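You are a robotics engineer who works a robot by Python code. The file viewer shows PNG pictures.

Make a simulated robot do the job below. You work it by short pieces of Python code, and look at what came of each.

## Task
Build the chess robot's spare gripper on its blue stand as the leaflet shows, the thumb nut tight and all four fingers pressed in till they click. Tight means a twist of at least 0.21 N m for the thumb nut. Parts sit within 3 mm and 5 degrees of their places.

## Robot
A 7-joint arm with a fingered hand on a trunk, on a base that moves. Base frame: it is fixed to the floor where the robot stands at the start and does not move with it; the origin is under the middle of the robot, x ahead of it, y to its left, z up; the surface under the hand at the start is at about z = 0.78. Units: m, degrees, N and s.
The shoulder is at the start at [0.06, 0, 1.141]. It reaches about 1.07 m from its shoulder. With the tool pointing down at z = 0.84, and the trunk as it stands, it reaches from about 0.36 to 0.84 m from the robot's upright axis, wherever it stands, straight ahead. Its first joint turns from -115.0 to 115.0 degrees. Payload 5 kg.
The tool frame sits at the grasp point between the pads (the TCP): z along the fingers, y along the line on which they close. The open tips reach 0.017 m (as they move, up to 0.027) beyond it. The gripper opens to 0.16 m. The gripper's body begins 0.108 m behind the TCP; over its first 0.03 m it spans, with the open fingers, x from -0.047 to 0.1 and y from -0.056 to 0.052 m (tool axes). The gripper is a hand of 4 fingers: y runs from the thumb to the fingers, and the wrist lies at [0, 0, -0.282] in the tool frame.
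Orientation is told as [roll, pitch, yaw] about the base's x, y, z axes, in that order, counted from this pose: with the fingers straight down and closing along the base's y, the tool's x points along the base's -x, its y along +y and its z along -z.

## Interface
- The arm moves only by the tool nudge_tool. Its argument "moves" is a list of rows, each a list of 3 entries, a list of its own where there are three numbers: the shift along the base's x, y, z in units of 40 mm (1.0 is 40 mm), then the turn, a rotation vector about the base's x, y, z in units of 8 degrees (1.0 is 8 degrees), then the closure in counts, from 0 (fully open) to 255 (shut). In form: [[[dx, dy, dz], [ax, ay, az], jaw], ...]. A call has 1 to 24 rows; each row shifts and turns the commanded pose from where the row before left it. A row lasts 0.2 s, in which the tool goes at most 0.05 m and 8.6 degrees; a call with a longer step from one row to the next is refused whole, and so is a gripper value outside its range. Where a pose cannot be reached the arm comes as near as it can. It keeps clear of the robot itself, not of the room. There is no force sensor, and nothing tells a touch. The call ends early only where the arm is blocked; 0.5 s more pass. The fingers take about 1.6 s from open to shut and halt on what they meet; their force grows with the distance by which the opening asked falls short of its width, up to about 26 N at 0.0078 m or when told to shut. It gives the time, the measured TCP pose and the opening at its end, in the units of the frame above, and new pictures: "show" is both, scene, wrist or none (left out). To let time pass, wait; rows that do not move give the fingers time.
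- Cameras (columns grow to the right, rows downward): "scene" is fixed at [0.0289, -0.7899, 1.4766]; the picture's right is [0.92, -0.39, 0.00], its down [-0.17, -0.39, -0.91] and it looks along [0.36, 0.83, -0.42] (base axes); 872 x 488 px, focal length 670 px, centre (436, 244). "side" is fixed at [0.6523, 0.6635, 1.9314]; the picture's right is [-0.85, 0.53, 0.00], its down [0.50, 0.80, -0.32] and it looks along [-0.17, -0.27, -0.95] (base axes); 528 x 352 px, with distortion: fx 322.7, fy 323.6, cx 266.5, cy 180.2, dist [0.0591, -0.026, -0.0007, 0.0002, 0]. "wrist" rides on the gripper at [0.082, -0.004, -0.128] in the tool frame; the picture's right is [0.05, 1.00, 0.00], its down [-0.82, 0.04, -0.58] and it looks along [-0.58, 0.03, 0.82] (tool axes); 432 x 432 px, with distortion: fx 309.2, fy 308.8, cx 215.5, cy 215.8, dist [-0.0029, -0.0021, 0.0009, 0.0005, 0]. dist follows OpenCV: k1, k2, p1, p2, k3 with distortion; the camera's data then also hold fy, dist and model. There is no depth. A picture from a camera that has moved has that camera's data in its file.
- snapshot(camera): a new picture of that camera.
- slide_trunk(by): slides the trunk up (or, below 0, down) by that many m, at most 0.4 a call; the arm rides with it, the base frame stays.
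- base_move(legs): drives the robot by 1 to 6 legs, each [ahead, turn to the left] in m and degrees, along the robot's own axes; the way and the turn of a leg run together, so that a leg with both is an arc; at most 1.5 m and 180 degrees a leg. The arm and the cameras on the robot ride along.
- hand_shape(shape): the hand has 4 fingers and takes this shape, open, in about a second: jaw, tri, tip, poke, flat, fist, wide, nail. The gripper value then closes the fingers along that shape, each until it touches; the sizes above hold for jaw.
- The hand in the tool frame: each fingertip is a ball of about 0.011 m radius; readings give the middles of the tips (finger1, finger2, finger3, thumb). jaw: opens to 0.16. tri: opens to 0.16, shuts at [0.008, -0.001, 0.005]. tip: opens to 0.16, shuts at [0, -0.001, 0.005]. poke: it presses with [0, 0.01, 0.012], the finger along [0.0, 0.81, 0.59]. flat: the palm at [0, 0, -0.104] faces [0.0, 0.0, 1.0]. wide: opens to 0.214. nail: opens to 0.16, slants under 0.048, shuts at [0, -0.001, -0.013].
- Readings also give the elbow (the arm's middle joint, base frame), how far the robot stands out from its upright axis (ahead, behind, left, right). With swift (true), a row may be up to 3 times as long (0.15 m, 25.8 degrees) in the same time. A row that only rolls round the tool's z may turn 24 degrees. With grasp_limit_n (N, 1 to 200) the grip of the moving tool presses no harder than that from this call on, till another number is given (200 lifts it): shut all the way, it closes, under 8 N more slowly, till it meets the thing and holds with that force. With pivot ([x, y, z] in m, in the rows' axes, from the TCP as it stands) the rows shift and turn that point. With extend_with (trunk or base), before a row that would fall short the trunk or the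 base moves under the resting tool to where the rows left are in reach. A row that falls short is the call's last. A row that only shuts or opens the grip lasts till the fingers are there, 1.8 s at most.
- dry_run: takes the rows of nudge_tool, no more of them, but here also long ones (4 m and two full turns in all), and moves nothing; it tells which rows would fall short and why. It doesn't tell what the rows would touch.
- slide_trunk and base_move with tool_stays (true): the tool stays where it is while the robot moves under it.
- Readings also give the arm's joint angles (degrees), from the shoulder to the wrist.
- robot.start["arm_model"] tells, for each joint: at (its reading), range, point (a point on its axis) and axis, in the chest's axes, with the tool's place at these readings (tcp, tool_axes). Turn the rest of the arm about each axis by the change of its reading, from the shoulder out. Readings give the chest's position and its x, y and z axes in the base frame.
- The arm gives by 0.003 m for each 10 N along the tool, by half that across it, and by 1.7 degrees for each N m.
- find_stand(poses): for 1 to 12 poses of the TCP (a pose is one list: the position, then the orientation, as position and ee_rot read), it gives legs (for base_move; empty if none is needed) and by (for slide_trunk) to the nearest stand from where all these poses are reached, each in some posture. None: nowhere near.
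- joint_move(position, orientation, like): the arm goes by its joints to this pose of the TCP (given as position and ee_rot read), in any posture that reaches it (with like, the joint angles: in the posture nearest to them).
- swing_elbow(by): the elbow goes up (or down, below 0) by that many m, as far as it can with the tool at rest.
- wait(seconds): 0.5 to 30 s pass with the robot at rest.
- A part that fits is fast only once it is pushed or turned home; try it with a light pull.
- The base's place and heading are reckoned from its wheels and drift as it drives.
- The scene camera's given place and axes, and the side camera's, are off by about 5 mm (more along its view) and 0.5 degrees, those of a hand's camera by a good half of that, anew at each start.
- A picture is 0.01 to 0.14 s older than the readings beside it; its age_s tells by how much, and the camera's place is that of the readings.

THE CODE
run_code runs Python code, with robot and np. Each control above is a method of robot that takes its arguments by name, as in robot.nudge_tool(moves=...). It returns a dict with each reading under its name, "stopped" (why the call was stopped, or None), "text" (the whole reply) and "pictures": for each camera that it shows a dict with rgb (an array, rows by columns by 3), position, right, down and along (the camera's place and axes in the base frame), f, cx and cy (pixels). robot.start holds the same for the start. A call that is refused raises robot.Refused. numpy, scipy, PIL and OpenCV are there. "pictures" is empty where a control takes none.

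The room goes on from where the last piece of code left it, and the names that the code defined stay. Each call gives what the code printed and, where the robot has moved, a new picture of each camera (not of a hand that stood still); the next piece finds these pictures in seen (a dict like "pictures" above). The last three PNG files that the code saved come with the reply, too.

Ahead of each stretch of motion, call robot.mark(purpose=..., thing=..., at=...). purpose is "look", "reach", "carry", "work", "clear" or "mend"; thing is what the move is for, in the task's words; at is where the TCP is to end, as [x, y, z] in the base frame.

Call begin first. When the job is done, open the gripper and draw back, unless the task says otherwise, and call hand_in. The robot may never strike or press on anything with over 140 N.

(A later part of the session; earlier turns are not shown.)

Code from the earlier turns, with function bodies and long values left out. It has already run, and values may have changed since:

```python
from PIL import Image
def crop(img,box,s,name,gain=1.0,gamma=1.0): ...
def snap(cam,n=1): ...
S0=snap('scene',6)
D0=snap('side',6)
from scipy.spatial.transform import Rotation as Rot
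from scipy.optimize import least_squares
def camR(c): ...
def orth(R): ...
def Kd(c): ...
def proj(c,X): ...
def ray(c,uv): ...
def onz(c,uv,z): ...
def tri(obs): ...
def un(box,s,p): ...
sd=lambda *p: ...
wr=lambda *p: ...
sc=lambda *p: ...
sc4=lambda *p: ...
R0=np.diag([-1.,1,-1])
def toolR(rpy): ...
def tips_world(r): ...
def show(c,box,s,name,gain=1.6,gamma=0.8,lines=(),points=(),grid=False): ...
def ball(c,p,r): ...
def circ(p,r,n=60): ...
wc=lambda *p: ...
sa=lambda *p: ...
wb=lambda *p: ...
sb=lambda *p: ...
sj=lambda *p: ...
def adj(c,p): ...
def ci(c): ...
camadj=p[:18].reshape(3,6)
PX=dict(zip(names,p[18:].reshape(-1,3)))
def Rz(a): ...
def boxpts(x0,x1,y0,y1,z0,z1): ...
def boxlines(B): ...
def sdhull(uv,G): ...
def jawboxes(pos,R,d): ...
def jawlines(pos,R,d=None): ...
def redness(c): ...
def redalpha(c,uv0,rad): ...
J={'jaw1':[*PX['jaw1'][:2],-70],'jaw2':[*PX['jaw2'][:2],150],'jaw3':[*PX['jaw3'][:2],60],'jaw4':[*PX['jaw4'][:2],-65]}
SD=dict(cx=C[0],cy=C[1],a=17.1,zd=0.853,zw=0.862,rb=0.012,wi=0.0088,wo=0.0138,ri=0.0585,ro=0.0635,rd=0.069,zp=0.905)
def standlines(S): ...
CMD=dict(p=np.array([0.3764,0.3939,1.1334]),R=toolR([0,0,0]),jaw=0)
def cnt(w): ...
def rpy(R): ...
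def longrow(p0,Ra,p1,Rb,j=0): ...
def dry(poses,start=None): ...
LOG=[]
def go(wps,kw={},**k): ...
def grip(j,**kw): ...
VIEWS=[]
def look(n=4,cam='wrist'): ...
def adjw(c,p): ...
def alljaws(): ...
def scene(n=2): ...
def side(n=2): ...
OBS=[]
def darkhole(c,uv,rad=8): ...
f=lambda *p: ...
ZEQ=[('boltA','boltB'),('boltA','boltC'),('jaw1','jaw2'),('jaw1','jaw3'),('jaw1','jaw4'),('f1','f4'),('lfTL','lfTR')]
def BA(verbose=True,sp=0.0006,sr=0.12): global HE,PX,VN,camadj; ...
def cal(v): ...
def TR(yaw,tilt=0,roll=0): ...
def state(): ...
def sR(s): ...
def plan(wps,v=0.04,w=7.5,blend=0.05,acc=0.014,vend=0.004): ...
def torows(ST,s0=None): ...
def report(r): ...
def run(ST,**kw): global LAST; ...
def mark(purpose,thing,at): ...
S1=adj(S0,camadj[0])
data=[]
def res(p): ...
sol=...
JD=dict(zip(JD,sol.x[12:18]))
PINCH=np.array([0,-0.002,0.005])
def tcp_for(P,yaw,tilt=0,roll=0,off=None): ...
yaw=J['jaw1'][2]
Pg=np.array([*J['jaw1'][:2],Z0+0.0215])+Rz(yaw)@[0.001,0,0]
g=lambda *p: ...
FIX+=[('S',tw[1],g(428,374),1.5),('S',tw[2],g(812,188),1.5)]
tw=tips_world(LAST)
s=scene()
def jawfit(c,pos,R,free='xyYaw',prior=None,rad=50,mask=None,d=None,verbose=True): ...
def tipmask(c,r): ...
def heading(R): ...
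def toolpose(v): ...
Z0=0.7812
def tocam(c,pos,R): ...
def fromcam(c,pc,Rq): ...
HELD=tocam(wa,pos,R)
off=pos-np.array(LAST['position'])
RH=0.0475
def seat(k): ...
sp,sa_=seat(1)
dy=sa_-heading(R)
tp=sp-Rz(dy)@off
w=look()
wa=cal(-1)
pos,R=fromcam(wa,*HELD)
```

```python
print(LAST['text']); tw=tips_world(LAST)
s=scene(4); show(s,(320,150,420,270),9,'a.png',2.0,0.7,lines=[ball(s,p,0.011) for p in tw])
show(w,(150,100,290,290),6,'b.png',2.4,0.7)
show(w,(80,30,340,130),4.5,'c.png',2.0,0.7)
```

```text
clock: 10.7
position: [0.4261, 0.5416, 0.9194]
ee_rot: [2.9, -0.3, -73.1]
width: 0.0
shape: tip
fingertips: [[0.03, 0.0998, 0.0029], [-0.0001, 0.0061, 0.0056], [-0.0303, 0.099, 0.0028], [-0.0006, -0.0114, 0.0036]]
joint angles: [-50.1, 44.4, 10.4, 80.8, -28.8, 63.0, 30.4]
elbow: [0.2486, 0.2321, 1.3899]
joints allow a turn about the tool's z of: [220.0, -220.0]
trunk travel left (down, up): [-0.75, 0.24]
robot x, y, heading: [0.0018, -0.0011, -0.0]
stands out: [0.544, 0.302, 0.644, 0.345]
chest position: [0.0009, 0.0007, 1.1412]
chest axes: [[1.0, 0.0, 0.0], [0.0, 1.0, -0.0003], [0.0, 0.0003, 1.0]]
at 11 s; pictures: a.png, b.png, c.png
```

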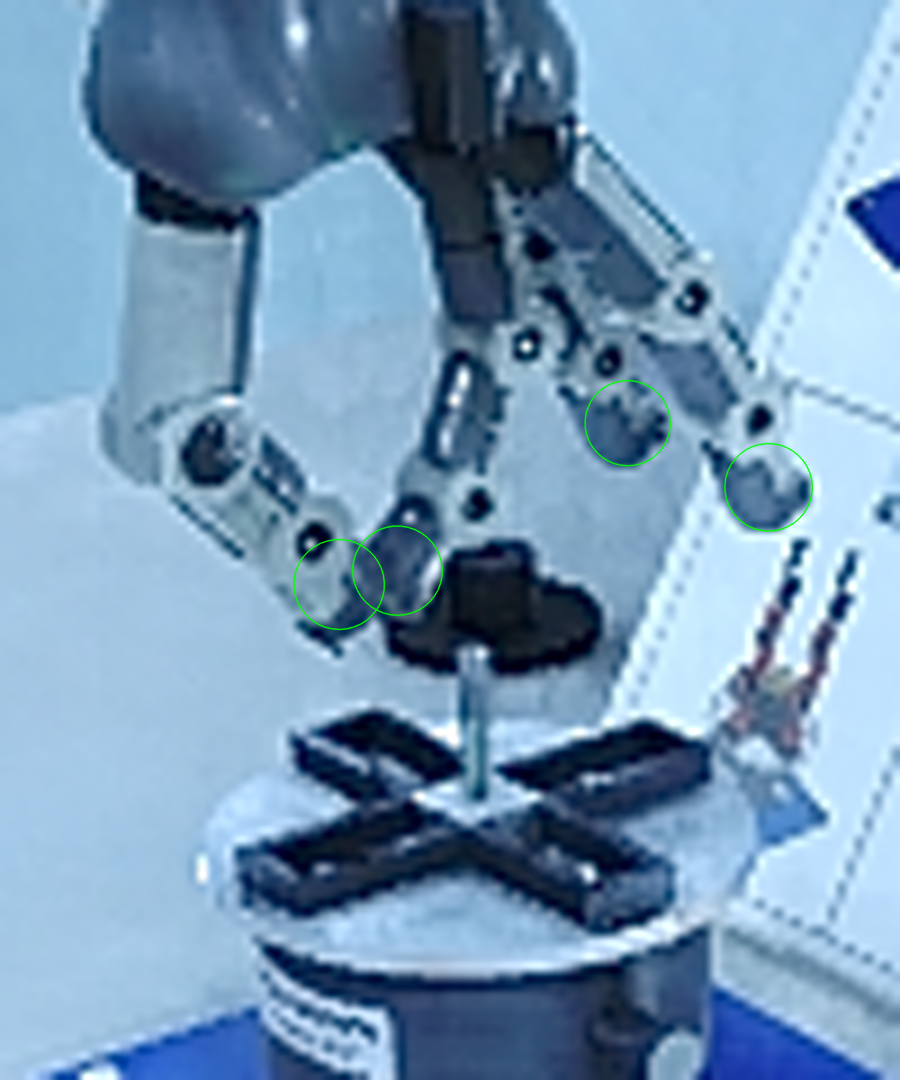

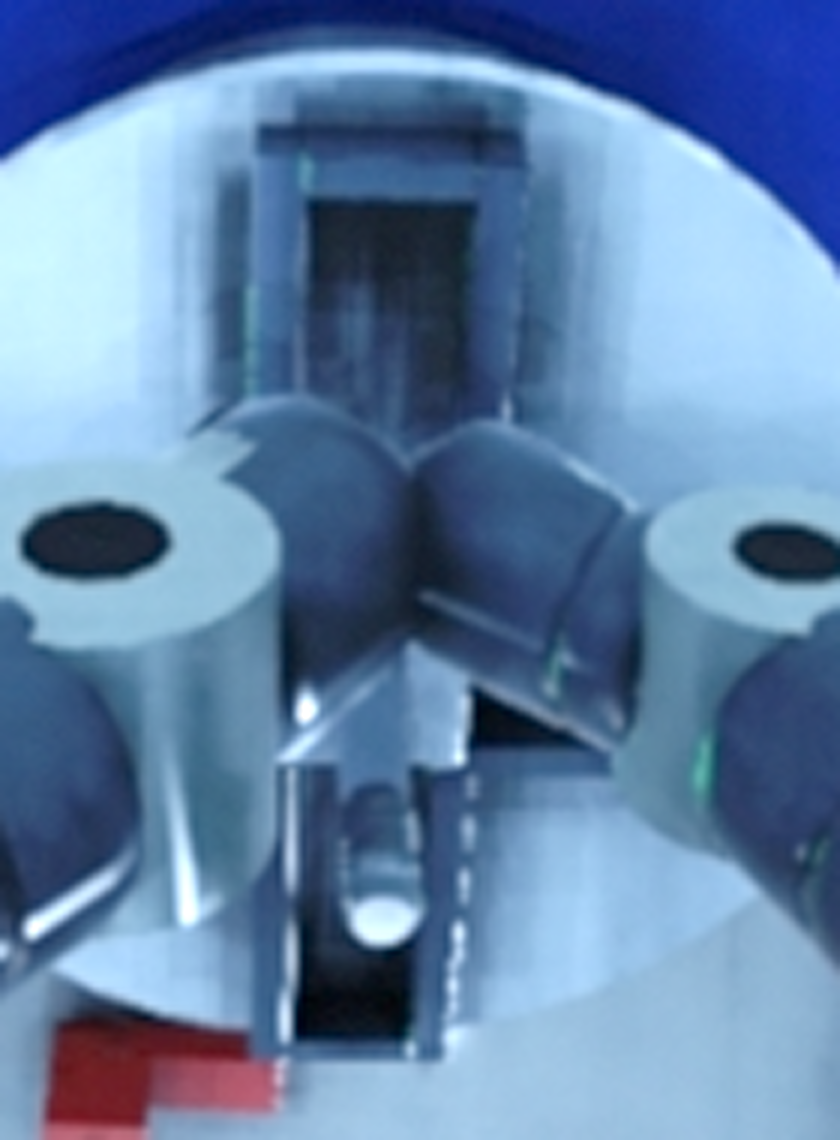

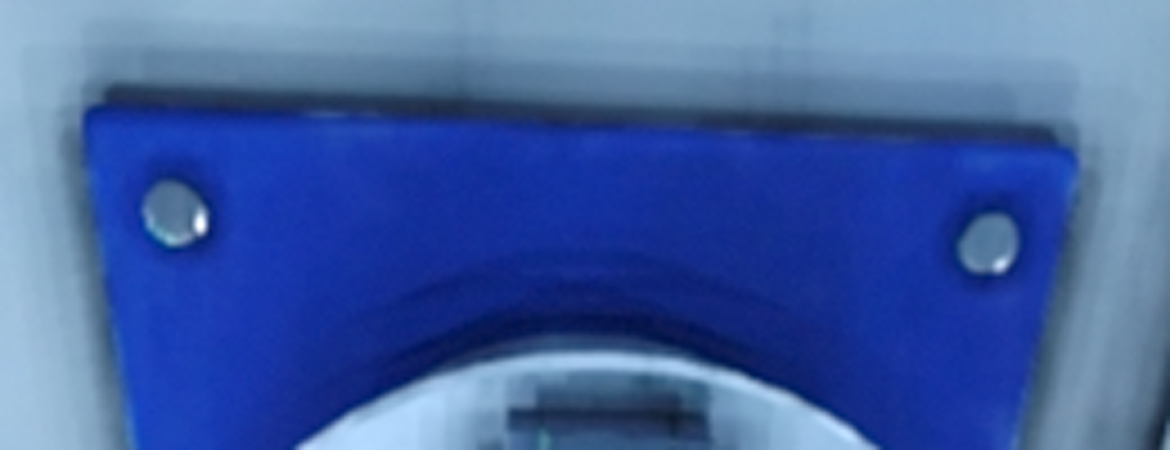

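```python
fb=lambda *p:un((150,100),6,p); fc=lambda *p:un((80,30),4.5,p)
def yellowhole(c,uv,rad):
    return darkhole(c,uv,rad)
OBS+=[('boltB',4,fc(176,214),0.6),('plB',4,fc(85,107),0.8)]
u,rr=darkhole(w,proj(cal(4),PX['jaw3'])[0],4); print(u,rr); OBS.append(('jaw3',4,u,0.5))
u,rr=darkhole(w,proj(cal(4),PX['nut'])[0],4); print(u,rr); OBS.append(('nut',4,u,0.5))
PX['boltD']=PX['boltB']+PX['boltC']-PX['boltA']; ZEQ.append(('boltA','boltD'))
OBS+=[('boltD',4,fc(989,245),0.6),('boltD','D',sd(828,727),0.5)]
PX['post']=np.array([.436,.498,.909])
OBS+=[('post',4,fb(383,920),0.7),('post','S',un((320,150),9,(474,651)),0.5),('post',0,un((235,65),9,(600,722)),1.0)]
PX['j1b']=np.array([.43,.33,.807]); ZEQ.append(('jaw1','j1b'))
u,rr=darkhole(w,un((100,80),4.5,(294,955)),4); print(u,rr); OBS.append(('j1b',4,u,0.5))
sraw=snap('scene',3); u,rr=darkhole(sraw,(401,297),3); print(u,rr); OBS.append(('j1b','S',u,0.5))
BA()
S1=adj(S0,camadj[0]); D1=adj(D0,camadj[1]); wa=cal(4)
w9=lambda *p:un((235,65),9,p); s9=lambda *p:un((320,150),9,p)
# stand features: (camera, channel k, (r,lateral,z) by names, uv)
SF=[(4,1,('ri','wi','zw'),fb(305,199)),(4,1,('ri','-wi','zw'),fb(477,203)),(4,1,('ro','wo','zw'),fb(256,157)),(4,1,('ro','-wo','zw'),fb(524,164)),
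(4,1,('ro','wo','zd'),fb(258,127)),(4,1,('ro','-wo','zd'),fb(523,132)),(4,3,('ri','-wi','zw'),fb(292,1040)),(4,3,('ri','wi','zw'),fb(412,1041)),(4,3,('ro','wo','zw'),fb(443,1058)),
(4,3,('rb','rb','zw'),fb(466,768)),(4,3,('rb','-rb','zw'),fb(277,765)),(4,0,('0','0','zp'),fb(383,920)),
(0,3,('rb','-rb','zw'),wc(567,713)),(0,1,('rb','rb','zw'),wc(697,683)),(0,3,('rb','rb','zw'),wc(582,832)),
(0,2,('ri','wi','zw'),w9(445,218)),(0,2,('ri','-wi','zw'),w9(565,190)),(0,1,('ri','wi','zw'),w9(962,457)),(0,1,('ri','-wi','zw'),w9(962,573)),(0,3,('ri','wi','zw'),w9(155,762)),
('S',3,('rb','-rb','zw'),sc(524,416)),('S',1,('rb','rb','zw'),sc(455,385)),('S',3,('rb','rb','zw'),sc(603,385)),('S',0,('0','0','zp'),s9(474,651)),
('S',2,('ro','wo','zd'),s9(298,918)),('S',3,('ro','-wo','zd'),s9(603,932)),('S',3,('ro','wo','zd'),s9(672,907))]
def getcam(k): return S1 if k=='S' else cal(k)
def fitstand(keys):
    cs={f_[0]:getcam(f_[0]) for f_ in SF}
    def res(p):
        S=dict(SD); S.update(zip(keys,p)); S['0']=0; out=[]
        for v,k,nm,uv in SF:
            x=[(-S[n[1:]] if n[0]=='-' else S[n]) for n in nm]
            out.append(proj(cs[v],np.array([S['cx'],S['cy'],0])+Rz(S['a']+90*k)@x)[0]-uv)
        return np.concatenate(out)
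    sol=least_squares(res,[SD[k] for k in keys],x_scale='jac',loss='soft_l1')
    SD.update(zip(keys,sol.x)); print({k:round(float(v),4) for k,v in SD.items()}); print(sol.fun.reshape(-1,2).round(1).tolist())
fitstand(['cx','cy','a','zd','zw','rb','wi','wo','ri','ro','zp'])
show(wa,(100,80,340,320),4.5,'a.png',2.0,0.7,lines=standlines(SD))
show(adj(sraw,camadj[0]),(335,210,410,275),14,'b.png',lines=standlines(SD))
```

```text
[170.838  342.6112] 1.6430588294572974
[240.1853 361.3981] 1.7839849434768582
[165.1843 291.7685] 1.9235537798101463
[398.5975 295.3191] 1.1520511930888588
cost 24.9 S [-0.41  4.08 -0.91  0.24 -0.19 -0.33] D [-0.69  1.61  2.69 -0.11  0.13  0.21]
HE [-0.43  0.46  2.26 -0.15 -0.22  0.05] +- [1.15 1.49 1.27 0.14 0.16 0.15]
view 0 [-0.11  0.25  0.35  0.05 -0.08 -0.09]
view 1 [-0.58 -0.11 -0.41  0.02  0.11 -0.05]
view 2 [ 0.71  0.16  0.08  0.01 -0.06  0.04]
view 4 [-0.29 -0.3  -0.08 -0.02  0.05  0.06]
boltA [0.3911 0.4113 0.7899] S:[-0.   0.2] D:[ 0.1 -0.1] 0:[0.1 0.1]
boltB [0.3503 0.5451 0.7899] S:[0.1 0.2] D:[-0.2  0.1] 0:[0.3 0. ] 4:[-0.1  0.1]
boltC [0.5245 0.4515 0.7898] S:[ 0.2 -0.1] D:[ 0.2 -0. ] 0:[-0. -0.]
boltD [0.4841 0.5864 0.7899] 4:[-0.  0.] D:[0.  0.1]
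cap [0.5407 0.8015 0.8059] S:[0.1 0. ] D:[ 0.2 -0. ]
f1 [0.549  0.0866 0.9105] S:[0.1 0. ] D:[0.2 0. ]
f2 [0.5966 0.1002 0.91  ] S:[-0.  0.] D:[-0.  0.]
f3 [0.6446 0.1141 0.9101] S:[ 0. -0.] D:[0.1 0. ]
f4 [0.6924 0.127  0.9105] S:[-0.1  0. ] D:[-0.2 -0. ]
j1b [0.4402 0.3396 0.8078] 4:[-0.4 -0.4] S:[ 1.6 -0.1]
jaw1 [0.361  0.2325 0.8077] S:[0.1 0.2] D:[ 0.2 -0.3] 0:[-0.  -0.4] 1:[-0. -0.] 2:[0.1 0. ]
jaw2 [0.4185 0.1126 0.8077] S:[-0.1 -0.2] D:[-0.  -0.7] 0:[-0.1  0.2] 1:[-0.  -0.1] 2:[ 0. -0.]
jaw3 [0.4747 0.243  0.8077] S:[-0.2 -0.2] D:[0.1 0.4] 0:[-0.2 -0.4] 1:[-0.1 -0. ] 4:[1.2 0.1]
jaw4 [0.8247 0.1803 0.8076] S:[-0.6  0.1] 0:[-0.4  1.3]
lfBL [0.5075 0.6487 0.7883] D:[-0.1 -0. ] 0:[ 0.1 -0. ]
lfBR [0.6405 0.2535 0.7859] S:[0.  0.2] D:[ 0.2 -0.4] 0:[0.2 0.2]
lfTL [0.6513 0.6974 1.0432] S:[ 0.3 -0.4] D:[ 0.3 -0.1]
lfTR [0.7847 0.3003 1.0432] S:[-0.1  0. ] D:[-0.3  0.1] 0:[-0.  -0.2]
nut [0.5911 0.2025 0.7955] S:[ 0.2 -0. ] D:[-0.1  0.1] 0:[ 0.2 -0.1] 4:[-0.2  0.1]
plA [0.3816 0.3944 0.7847] S:[-0.2 -0. ] D:[-0.4  0.1] 0:[-0.  0.]
plB [0.3325 0.5552 0.7845] S:[-0.4  0.3] D:[0.  0.3] 0:[0.1 0.3] 4:[-0.3  0.3]
plC [0.5415 0.4426 0.7852] S:[ 0.1 -0.2] D:[-0.   0.2] 0:[-0.1 -0.2]
post [0.438  0.498  0.9085] 4:[-0.1  0. ] S:[0.1 0.1] 0:[0.3 0.2]
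rackFR [0.7329 0.1041 0.7982] S:[ 0.1 -0. ] D:[0.2 0. ]
rackNR [0.5292 0.0443 0.8008] S:[-0.2  0. ] D:[-0.4  0. ]
[('S', array([-0.9,  0.2])), ('S', array([-0.8,  0.1])), ('S', array([-0.7,  0.1])), ('S', array([ 0. , -0.4])), ('S', array([-0.2, -0.2]))]
{'cx': 0.4378, 'cy': 0.4988, 'a': 17.1339, 'zd': 0.8604, 'zw': 0.8697, 'rb': 0.0117, 'wi': 0.0083, 'wo': 0.013, 'ri': 0.0584, 'ro': 0.0624, 'rd': 0.068, 'zp': 0.9093}
[[0.3, -0.1], [-0.3, 0.0], [0.3, 0.1], [0.5, 0.1], [0.2, -0.3], [-1.0, 0.1], [-0.2, -0.0], [0.3, -0.2], [0.6, 0.3], [-0.7, -0.3], [-1.6, -0.0], [0.1, -0.1], [-0.2, 0.3], [-0.4, 0.1], [-0.2, -0.0], [-0.6, 0.2], [0.0, -0.3], [0.1, 0.5], [0.4, 0.0], [0.4, 0.0], [-0.3, 0.1], [0.4, -0.1], [0.4, 0.4], [-0.1, -0.4], [0.1, 0.3], [-1.3, -0.2], [0.7, -0.8]]
at 11 s; pictures: a.png, b.png
```

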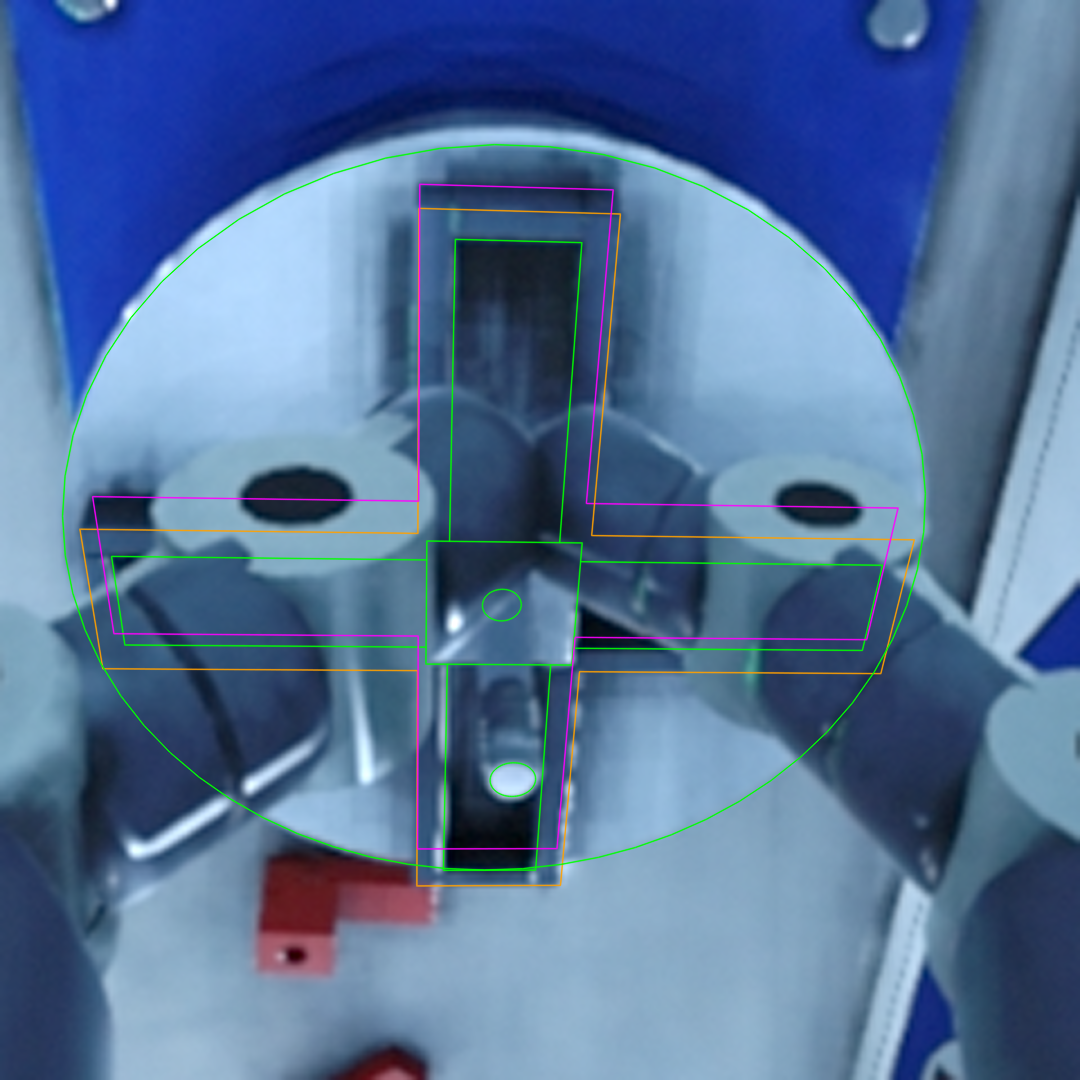

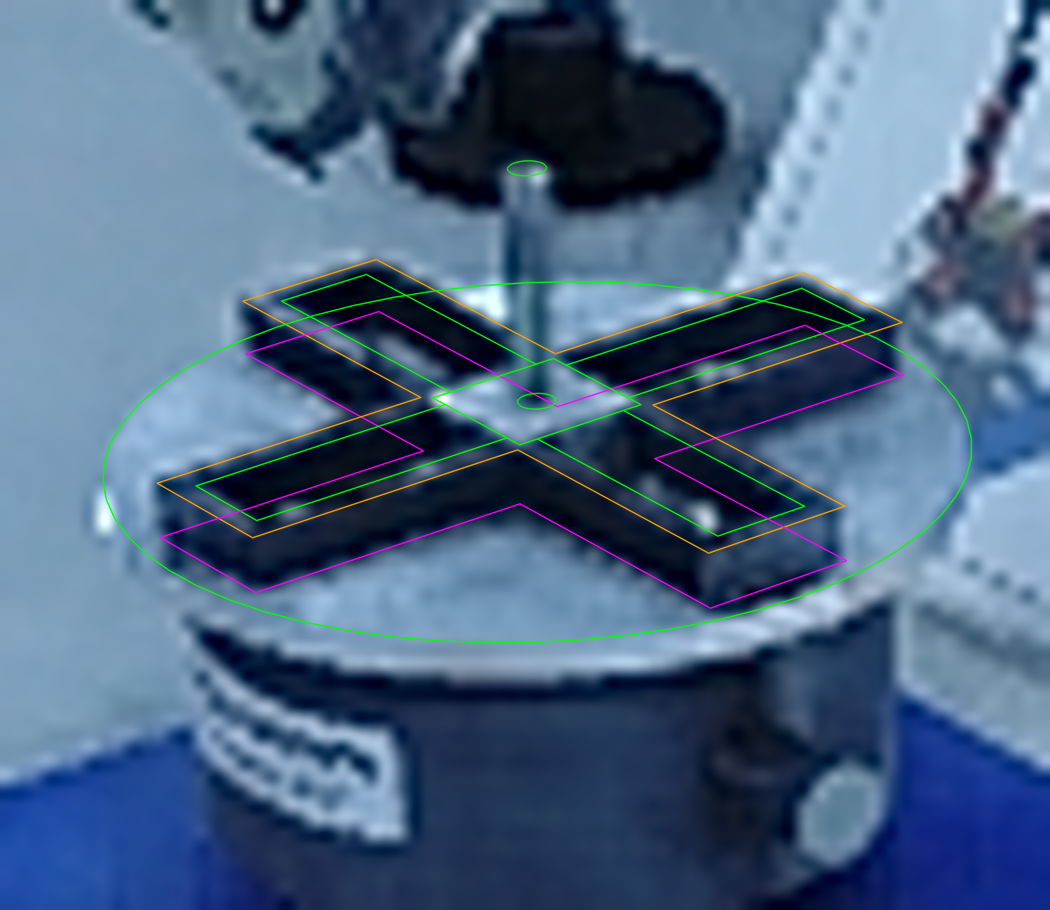

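```python
OBS=[o for o in OBS if not (o[0]=='jaw3' and o[1]==4) and not (o[0]=='j1b' and o[1]=='S')]
OBS=[o for o in OBS if o[0]!='j1b']
BA(False); S1=adj(S0,camadj[0]); D1=adj(D0,camadj[1]); wa=cal(4)
fitstand(['cx','cy','a','zd','zw','rb','wi','wo','ri','ro','zp'])
Z0=PX['jaw1'][2]-0.0265; print('Z0',Z0)
def jawfit_multi(cs,x0,z=None,rads=None):
    z=Z0 if z is None else z
    data=[]
    for c in cs:
        ctr=np.array([x0[0],x0[1],z])+Rz(x0[2])@[0.01,0,0.012]
        rad=0.036*c['f']/np.linalg.norm(ctr-c['position'])+3
        G,q=redalpha(c,proj(c,ctr)[0],rad); data.append((c,G,np.clip((q+0.08)/0.36,0,1)))
    def res(x):
        return np.concatenate([1/(1+np.exp(np.clip(np.min([sdhull(proj(c,B),G) for B in jawboxes(np.array([x[0],x[1],z]),Rz(x[2]),JD)],0)/0.4,-30,30)))-a for c,G,a in data])
    sol=least_squares(res,x0,x_scale=[.001,.001,2],loss='soft_l1',f_scale=0.5); return sol.x
sa_=adj(sraw,camadj[0]); da_=side(3)
J['jaw1']=jawfit_multi([sa_,wa,da_],[.44,.34,17]); J['jaw3']=jawfit_multi([sa_,wa,da_],J['jaw3']); print(J)
show(sa_,(380,280,460,380),10,'a.png',lines=alljaws())
show(wa,(140,255,215,360),10,'b.png',2.0,0.7,lines=alljaws())
IDLE=np.array([[0.03,0.109,-0.0034],[-0.03,0.109,-0.0034],[0.03,0.121,-0.0123],[-0.03,0.121,-0.0123]])
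HG=0.017
def graspjaw(k,flip,roll=3):
    a=J[k][2]; yaw=a+flip
    return tcp_for(np.array([*J[k][:2],Z0+HG])+Rz(a)@[0.001,0,0],yaw,0,roll),yaw
def clear_to_jaw(P,k):
    q=(P-np.array([*J[k][:2],Z0]))@Rz(J[k][2]); out=[]
    for B in jawboxes(np.zeros(3),np.eye(3),JD):
        out.append(np.linalg.norm(np.maximum(np.maximum(B.min(0)-q,q-B.max(0)),0),axis=1))
    return np.min(out,0)-0.011
for roll in (3,5):
    tp,yaw=graspjaw('jaw1',-180,roll); P=tp+IDLE@TR(yaw,0,roll).T; print(roll,tp,yaw,P,clear_to_jaw(P,'jaw3'))
r=dry([(CMD['p']+[0,0,.04],CMD['R']),(tp+[0,0,.15],TR(yaw,0,3)),(tp,TR(yaw,0,3))])
```

```text
cost 16.6 S [-0.28  2.57 -0.98  0.27 -0.2  -0.3 ] D [-0.72  1.65  3.01 -0.11  0.14  0.24]
HE [-0.38  0.66  1.8  -0.15 -0.25  0.06] +- [1.16 1.5  1.27 0.15 0.16 0.15]
{'cx': 0.4376, 'cy': 0.4986, 'a': 17.0664, 'zd': 0.8608, 'zw': 0.8703, 'rb': 0.0116, 'wi': 0.0083, 'wo': 0.013, 'ri': 0.0584, 'ro': 0.0624, 'rd': 0.068, 'zp': 0.9098}
[[0.3, -0.0], [-0.3, 0.0], [0.3, 0.1], [0.5, 0.2], [0.2, -0.4], [-1.0, 0.0], [-0.2, -0.1], [0.3, -0.3], [0.7, 0.3], [-0.7, -0.3], [-1.6, -0.0], [0.0, -0.2], [-0.3, 0.3], [-0.5, 0.1], [-0.3, -0.0], [-0.6, 0.1], [0.0, -0.4], [0.1, 0.5], [0.4, 0.1], [0.3, -0.0], [-0.3, -0.0], [0.4, -0.3], [0.4, 0.2], [-0.1, -0.5], [0.1, 0.2], [-1.3, -0.2], [0.7, -0.8]]
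Z0 0.7809405113094079
{'jaw1': array([ 0.4401,  0.3382, 11.0323]), 'jaw2': array([  0.4171,   0.1114, 143.1682]), 'jaw3': array([ 0.4723,  0.2414, 59.8864]), 'jaw4': array([  0.8209,   0.177 , -57.0222])}
3 [0.4414 0.3367 0.803 ] -168.96769381365007 [[0.4917 0.2357 0.8121]
 [0.4328 0.2243 0.8121]
 [0.4939 0.2244 0.8217]
 [0.435  0.213  0.8217]] [0.0011 0.0194 0.0125 0.0264]
5 [0.4414 0.3368 0.8031] -168.96769381365007 [[0.4916 0.2363 0.816 ]
 [0.4327 0.2248 0.816 ]
 [0.4937 0.2253 0.8259]
 [0.4348 0.2138 0.8259]] [0.0027 0.0201 0.0148 0.0278]
every row is in reach
fingertips at the last pose, as now bent (base frame): [[0.489, 0.246, 0.806], [0.442, 0.331, 0.798], [0.431, 0.234, 0.806], [0.439, 0.348, 0.799]]
at 11 s; pictures: scene, wrist, side, a.png, b.png
```

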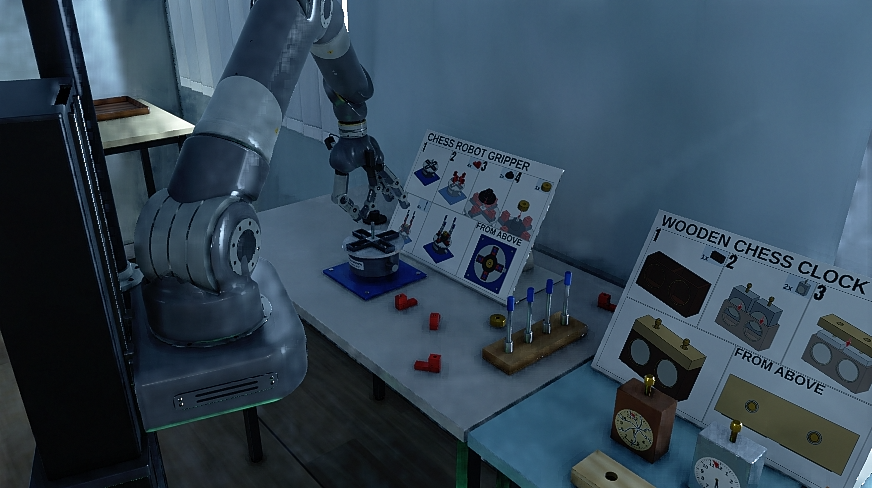

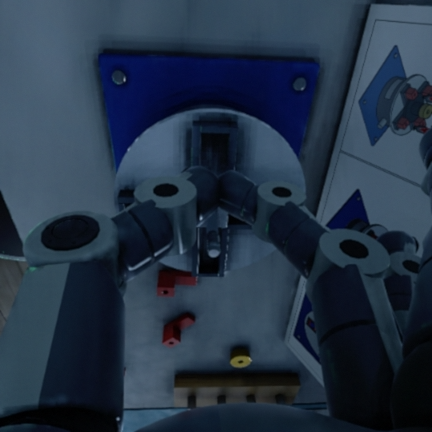

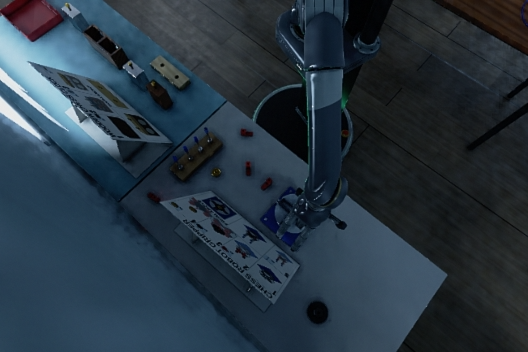

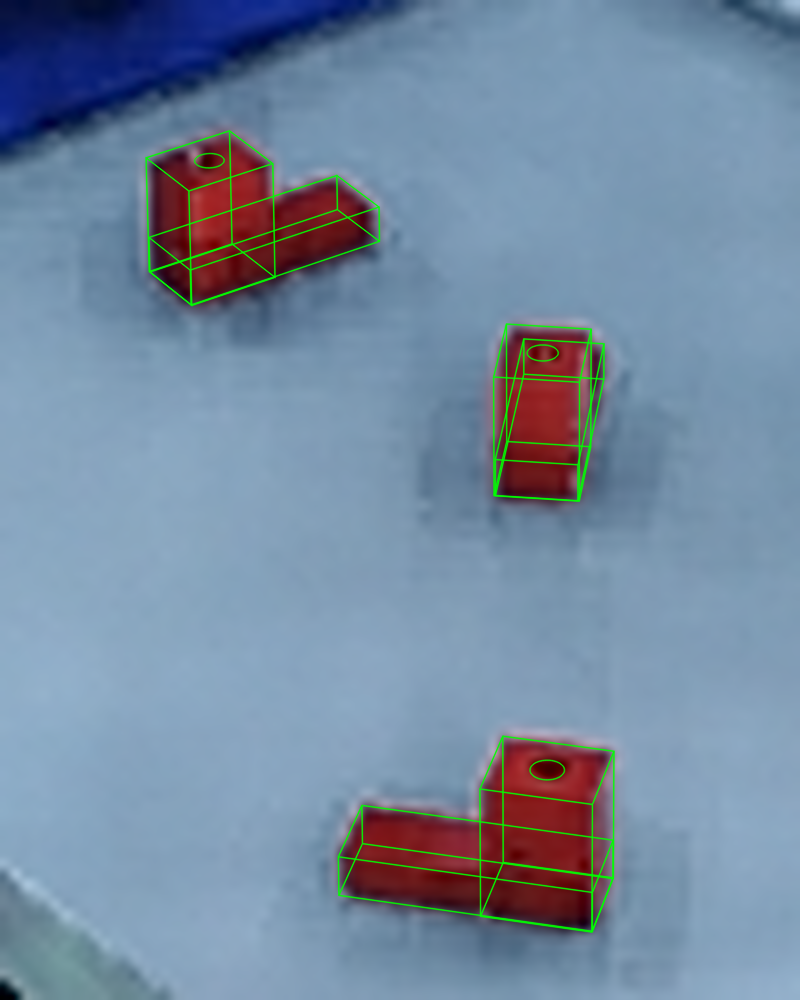

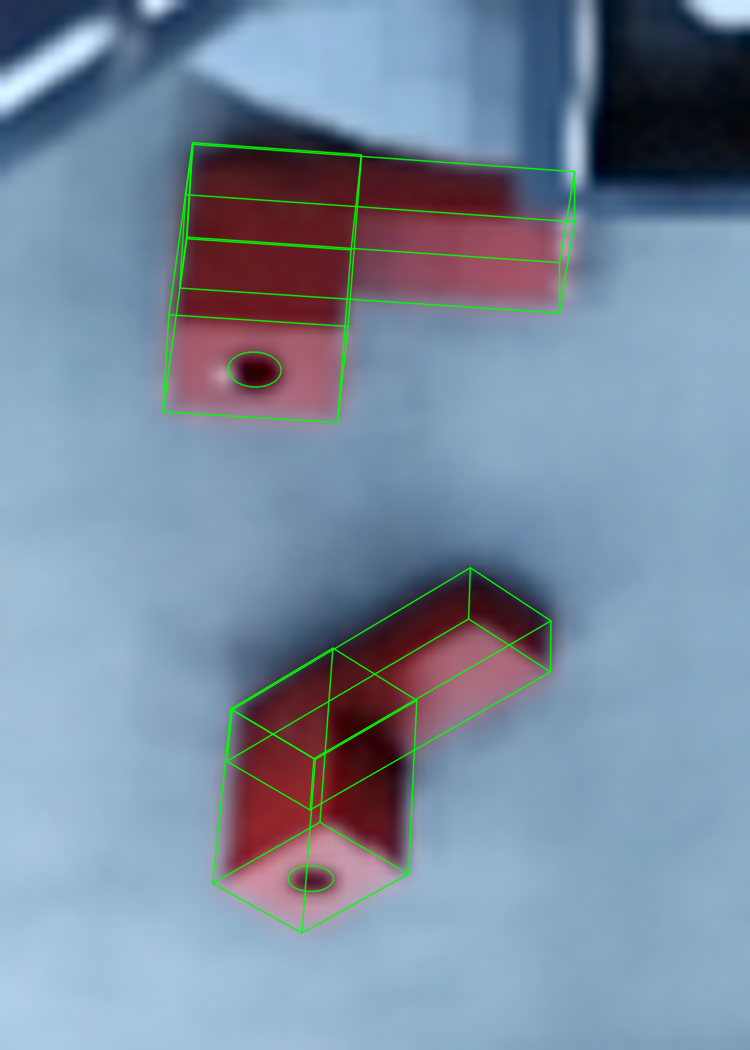

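```python
tp,yaw=graspjaw('jaw3',-180,4); P=tp+IDLE@TR(yaw,0,4).T; print(tp,yaw,P)
mark('reach','red jaw',tp)
r=go([dict(dp=[0,0,0.045],jaw=cnt(0.02)),dict(p=[tp[0],tp[1]+0.04,0.95],yaw=yaw,roll=4,jaw=cnt(0.036)),dict(p=tp+[0,0,0.07]),dict(p=tp,jaw=cnt(0.032))],blend=0.045,acc=0.011,vend=0.002)
w=look(); wa=cal(-1); tw=tips_world(LAST)
show(wa,(130,90,310,260),6,'b.png',2.0,0.7,lines=alljaws()+[ball(wa,p,0.011) for p in tw])
s=scene(); show(s,(385,260,525,380),8,'c.png',2.0,0.7,lines=[ball(s,p,0.011) for p in tw])
```

```text
[0.4743 0.2414 0.8031] -120.11359161469994 [[0.5832 0.2129 0.8141]
 [0.5531 0.161  0.8141]
 [0.593  0.2072 0.8238]
 [0.5629 0.1553 0.8238]]
15 rows
t 14.2 pos [0.4727, 0.2418, 0.8025] rot [3.8, 0.0, -120.3] err mm [-1.6  0.4 -0.6] deg [ 0.1   0.17 -0.19] w 0.0311 stopped None
   tips [0.0003, 0.0255, 0.0059] [-0.0007, -0.0281, 0.0041] joints [-34.7, 37.6, -2.8, 117.3, -11.3, 27.1, 59.8] chest [0.001, 0.0007, 1.1412]
at 14 s; pictures: scene, wrist, side, b.png, c.png
```

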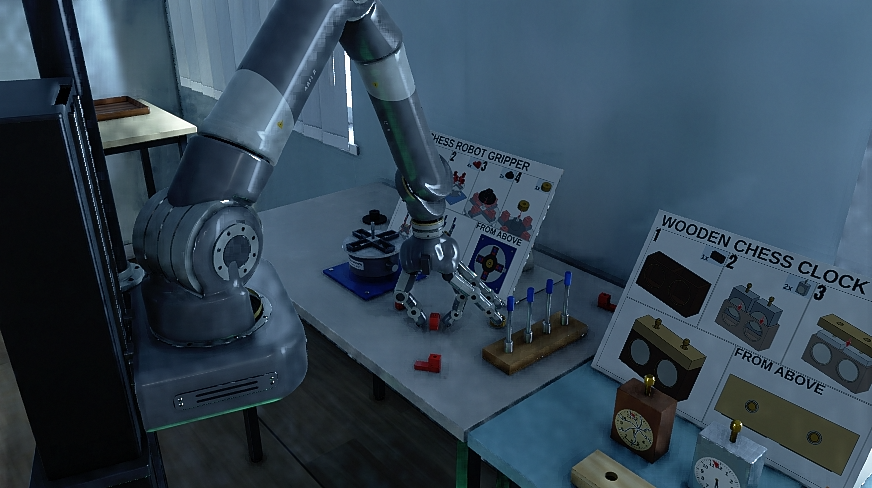

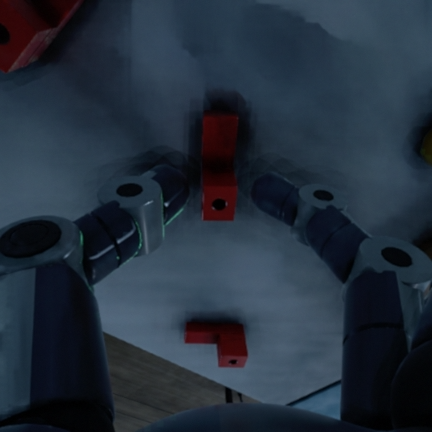

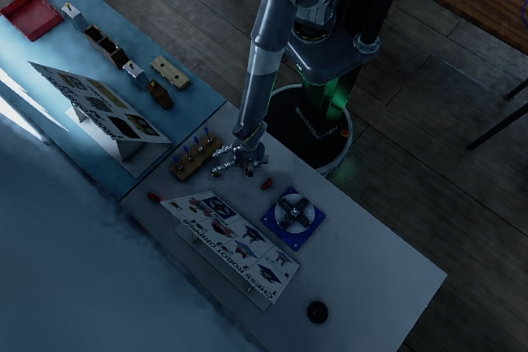

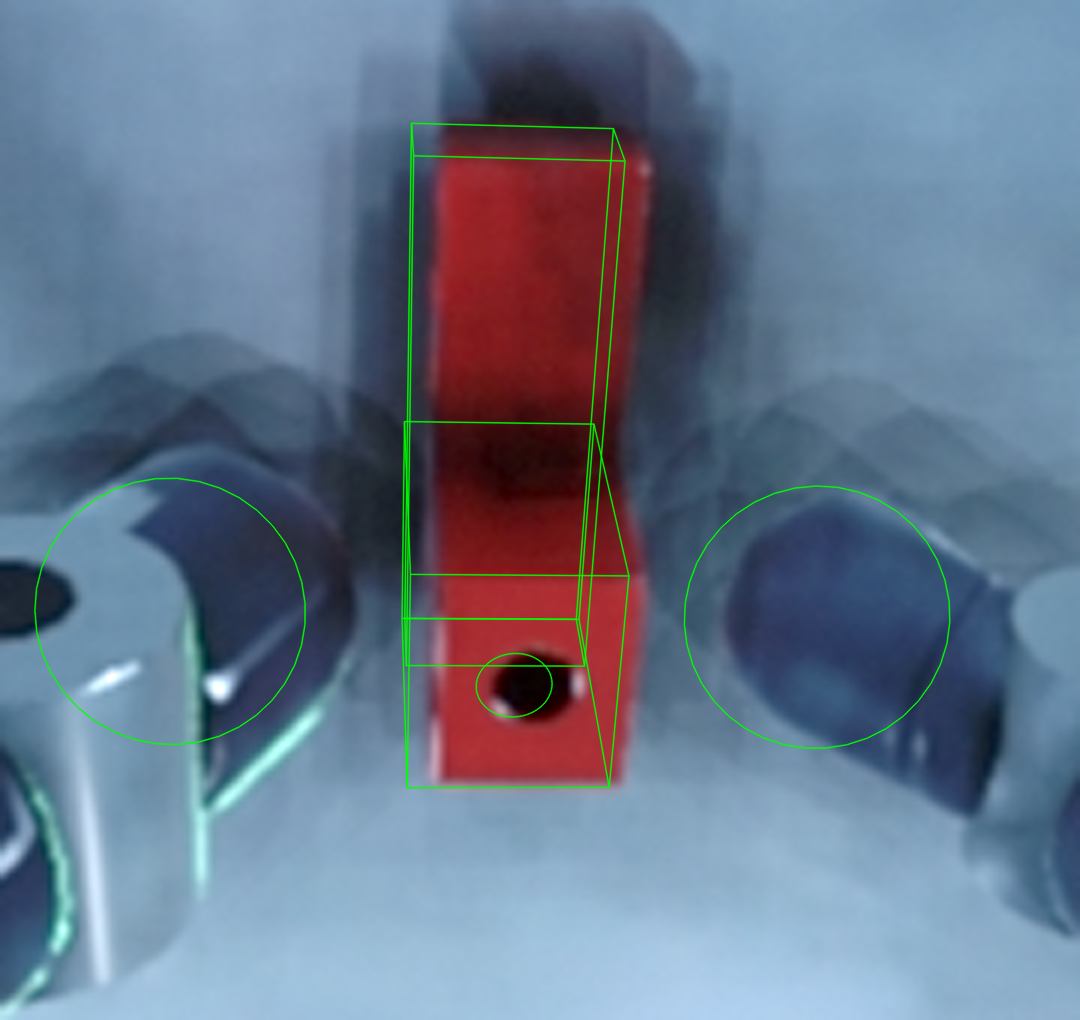

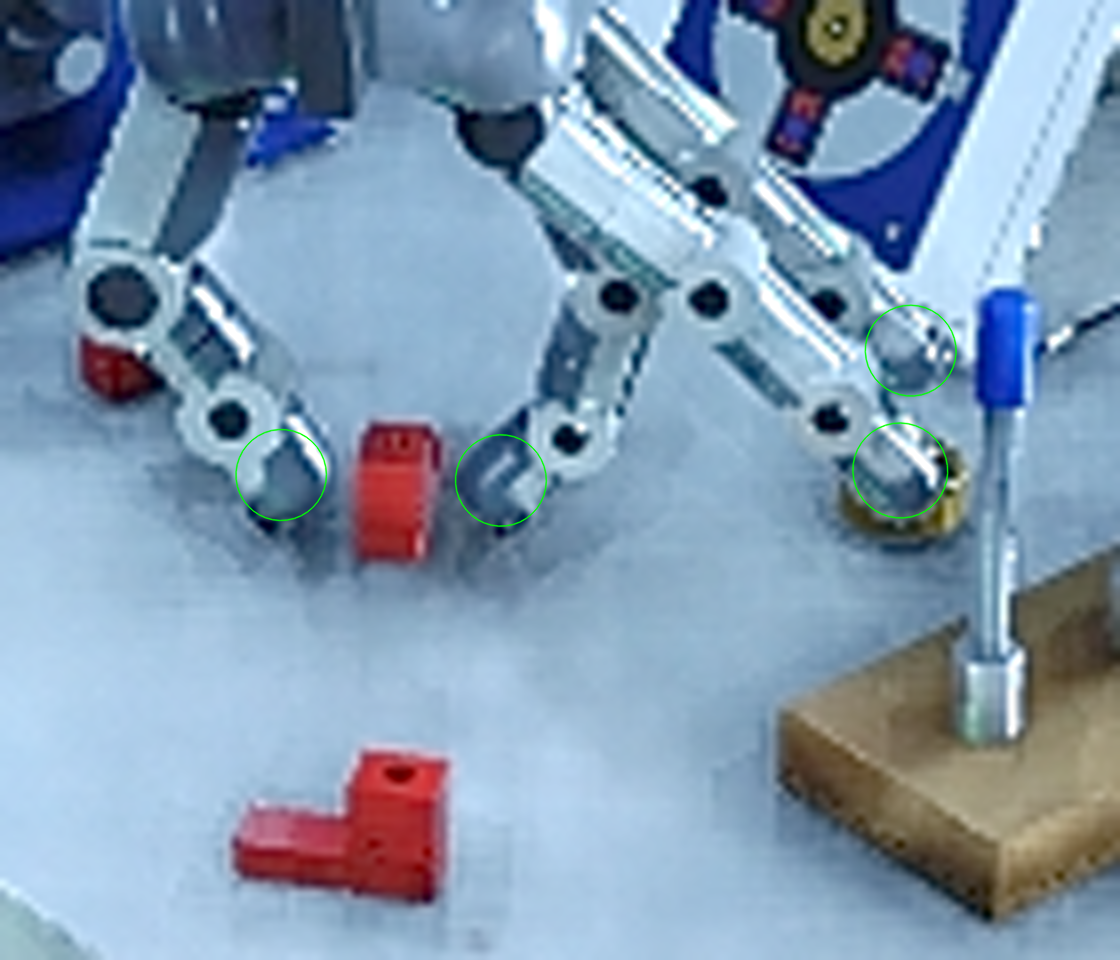

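```python
for i,c in enumerate(VIEWS):
    r=c['r']; Rt=toolR(r['ee_rot']); Rc=TR(c['cmd'].get('yaw',0),c['cmd'].get('tilt',0),c['cmd'].get('roll',0))
    print(i,'vs reading',(Rt.T@(c['position']-np.array(r['position']))*1000).round(1),Rot.from_matrix(Rt.T@orth(camR(c)).T).as_euler('xyz',degrees=True).round(2),
      'vs cmd',(Rc.T@(c['position']-c['cmd']['p'])*1000).round(1),Rot.from_matrix(Rc.T@orth(camR(c)).T).as_euler('xyz',degrees=True).round(2))
print([robot.snapshot(camera='wrist')['pictures']['wrist']['position'] for i in range(3)])
r=robot.snapshot(camera='wrist'); print({k:v for k,v in r.items() if k!='pictures'}); print(seen['wrist']['position'])
```

```text
0 vs reading [  80.5   -5.  -127.4] [-35.19   0.09  87.08] vs cmd [  80.4   -4.8 -126.4] [-35.28  -0.01  86.98]
1 vs reading [  80.8   -2.5 -128.5] [-35.31   0.07  87.1 ] vs cmd [  81.3   -4.4 -129.5] [-35.12   0.18  86.9 ]
2 vs reading [  80.9   -6.4 -128.2] [-35.25  -0.05  87.07] vs cmd [  81.8   -5.3 -128.4] [-35.33  -0.15  86.92]
3 vs reading [  80.9   -6.4 -128.2] [-35.24  -0.03  87.02] vs cmd [  81.6   -5.3 -128.4] [-35.33  -0.13  86.87]
4 vs reading [  81.6   -5.7 -127.9] [-35.29   0.09  87.03] vs cmd [  82.3   -4.7 -128.1] [-35.58  -0.02  86.97]
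5 vs reading [  81.2   -3.2 -128.9] [-35.25   0.14  86.98] vs cmd [  80.7   -4.1 -128.4] [-35.25  -0.06  87.17]
[array([0.5035, 0.3178, 0.9309]), array([0.5035, 0.3178, 0.9309]), array([0.5035, 0.3178, 0.9309])]
{'stopped': None, 'text': 'taken', 'taken': ''}
[0.5035 0.3178 0.9309]
at 14 s; pictures: none, as the robot has not moved
```

```python
CP=np.array([0.0815,-0.0044,-0.1282]); CR=Rot.from_euler('xyz',[-35.26,0.06,87.04],degrees=True).as_matrix()
def toolof(c):
    Rt=orth(camR(c)).T@CR.T
    return np.array(c['position'])-Rt@CP,Rt
def tipsof(c):
    p,R=toolof(c); return p+np.array(c['r']['fingertips'])@R.T
f6=lambda *p:un((130,90),6,p)
FIX=[]
for v,(ul,ur),box in ((1,(197,557),((120,100),4)),(2,(345,722),((130,120),6)),(5,(356,726),((130,90),6))):
    t=tipsof(VIEWS[v]); vv={1:365,2:420,5:607}[v]
    FIX.append((v,(t[1]+t[3])/2,un(box[0],box[1],((ul+ur)/2,vv)),np.array([1.3,2.5])))
t=tipsof(VIEWS[5]); g=lambda *p:un((385,260),8,p)
FIX+=[('S',t[1],g(503,480),1.0),('S',t[2],g(903,472),1.0)]
u,rr=darkhole(w,proj(wa,PX['jaw2'])[0],5); print(u,rr); OBS.append(('jaw2',5,u,0.4))
PX['j3b']=np.array([*J['jaw3'][:2],0.8075]); ZEQ.append(('jaw1','j3b'))
u,rr=darkhole(w,f6(534,687),10); print(u,rr); OBS+=[('j3b',5,u,0.5),('j3b',4,np.array([170.84,342.61]),0.4)]
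BA(True,sp=0.0004,sr=0.08); S1=adj(S0,camadj[0]); D1=adj(D0,camadj[1]); Z0=PX['jaw1'][2]-0.0265
WPRE=len(VIEWS)-1
r=grip(255,grasp_limit_n=10); print(r['fingertips'])
w1=look(); WG=len(VIEWS)-1
mark('carry','red jaw into the right channel',[0.452,0.453,0.885])
r=go([dict(dp=[0,0,0.03])],v=0.008,acc=0.005,vend=0.002); print(r['fingertips'])
w2=look()
Image.fromarray(np.hstack([show(c,(170,90,270,250),4,None,2.2,0.7) for c in (w,w1,w2)])).save('a.png')
s=scene(); show(s,(385,250,525,350),8,'c.png',2.0,0.7)
```

```text
[232.6731 361.4119] 2.7560642205081116
[218.6375 203.9388] 6.188507858596038
cost 22.0 S [ 0.56  2.21 -0.4   0.26 -0.18 -0.26] D [-0.89  1.58  3.4  -0.16  0.16  0.25]
HE [-1.62  2.2   1.06 -0.06 -0.23  0.07] +- [0.58 0.75 1.17 0.11 0.13 0.12]
view 0 [-0.19  0.18  0.19  0.04 -0.   -0.03]
view 1 [-0.49 -0.08 -0.22  0.02  0.08 -0.04]
view 2 [ 0.83  0.21  0.03  0.02 -0.05  0.05]
view 4 [-0.04 -0.31  0.04 -0.06  0.01  0.  ]
view 5 [ 0.13 -0.04 -0.02  0.   -0.01  0.02]
boltA [0.3905 0.41   0.7909] S:[-0.   0.1] D:[ 0.1 -0.1] 0:[0.1 0.1]
boltB [0.3495 0.544  0.7909] S:[0.1 0.2] D:[-0.2  0.1] 0:[ 0.3 -0.1] 4:[-0.   0.2]
boltC [0.5238 0.4503 0.7909] S:[ 0.2 -0.1] D:[ 0.2 -0. ] 0:[-0. -0.]
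boltD [0.4838 0.5853 0.7909] 4:[-0.1  0. ] D:[-0.1  0.2]
cap [0.5397 0.8004 0.807 ] S:[0.2 0. ] D:[ 0.2 -0. ]
f1 [0.5487 0.0854 0.9114] S:[0.1 0. ] D:[0.2 0. ]
f2 [0.5963 0.099  0.9109] S:[-0.  0.] D:[-0.  0.]
f3 [0.6442 0.1129 0.911 ] S:[ 0. -0.] D:[0.1 0. ]
f4 [0.692  0.1259 0.9114] S:[-0.1 -0. ] D:[-0.2 -0. ]
j3b [0.4724 0.2402 0.8085] 5:[-0.  0.] 4:[0. 0.]
jaw1 [0.3604 0.2311 0.8085] S:[0.1 0.3] D:[ 0.2 -0.3] 0:[ 0.1 -0.5] 1:[-0.1  0. ] 2:[0.2 0. ]
jaw2 [0.418  0.111  0.8086] S:[-0.1 -0. ] D:[-0.  -0.7] 0:[-0.2 -0. ] 1:[-0.1 -0.2] 2:[ 0.1 -0. ] 5:[ 0.1 -0. ]
jaw3 [0.475  0.2417 0.8085] S:[ 0.1 -0.3] D:[-0.   0.5] 0:[-0.  -0.1] 1:[-0.1 -0. ]
jaw4 [0.8242 0.1794 0.8084] S:[-0.7  0.1] 0:[-0.4  1.4]
lfBL [0.5068 0.6476 0.7893] D:[-0.1 -0. ] 0:[ 0.1 -0. ]
lfBR [0.6399 0.2523 0.7869] S:[0.  0.2] D:[ 0.2 -0.5] 0:[0.2 0.2]
lfTL [0.6506 0.6966 1.0439] S:[ 0.3 -0.3] D:[ 0.3 -0.1]
lfTR [0.7842 0.2994 1.044 ] S:[-0.1  0. ] D:[-0.3  0.1] 0:[-0.  -0.2]
nut [0.5904 0.2011 0.7968] S:[ 0.1 -0.1] D:[-0.  0.] 0:[ 0.  -0.1] 4:[-0. -0.]
plA [0.381  0.3931 0.7858] S:[-0.2 -0. ] D:[-0.4  0.1] 0:[-0.  0.]
plB [0.3317 0.5541 0.7855] S:[-0.4  0.3] D:[0.1 0.3] 0:[0.2 0.2] 4:[-0.1  0.4]
plC [0.5408 0.4414 0.7862] S:[ 0.1 -0.2] D:[-0.   0.2] 0:[-0.1 -0.2]
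post [0.4374 0.4965 0.9099] 4:[-0.1 -0. ] S:[ 0.2 -0. ] 0:[ 0.2 -0. ]
rackFR [0.7325 0.103  0.7992] S:[ 0.1 -0. ] D:[0.2 0. ]
rackNR [0.5288 0.043  0.8018] S:[-0.2  0. ] D:[-0.4  0. ]
[(1, array([-1.1,  0.7])), (2, array([0.6, 0. ])), (5, array([-2.3,  0.1])), ('S', array([ 0.3, -0.1])), ('S', array([ 0.3, -0.5]))]
t 15.5 pos [0.4726, 0.2418, 0.8027] rot [3.8, 0.0, -120.3] err mm [-1.7  0.4 -0.4] deg [ 0.1   0.17 -0.19] w 0.0122 stopped None
   tips [-0.0004, 0.0157, 0.0067] [-0.0003, -0.0192, 0.0042] joints [-34.7, 37.5, -2.8, 117.4, -11.2, 27.0, 59.8] chest [0.001, 0.0006, 1.1412]
[[0.0304, 0.1187, -0.0109], [-0.0004, 0.0157, 0.0067], [-0.0298, 0.1215, -0.013], [-0.0003, -0.0192, 0.0042]]
5 rows
t 16.9 pos [0.4748, 0.2409, 0.8333] rot [3.8, 0.1, -120.3] err mm [ 0.5 -0.5  0.2] deg [ 0.19  0.12 -0.19] w 0.0126 stopped None
   tips [-0.0004, 0.0157, 0.0067] [-0.0003, -0.0192, 0.0042] joints [-34.7, 33.7, -2.8, 117.7, -12.0, 31.1, 58.3] chest [0.0009, 0.0005, 1.1412]
[[0.0308, 0.0984, 0.0029], [-0.0004, 0.0157, 0.0067], [-0.0295, 0.0954, 0.0041], [-0.0003, -0.0192, 0.0042]]
at 17 s; pictures: scene, wrist, side, a.png, c.png
```

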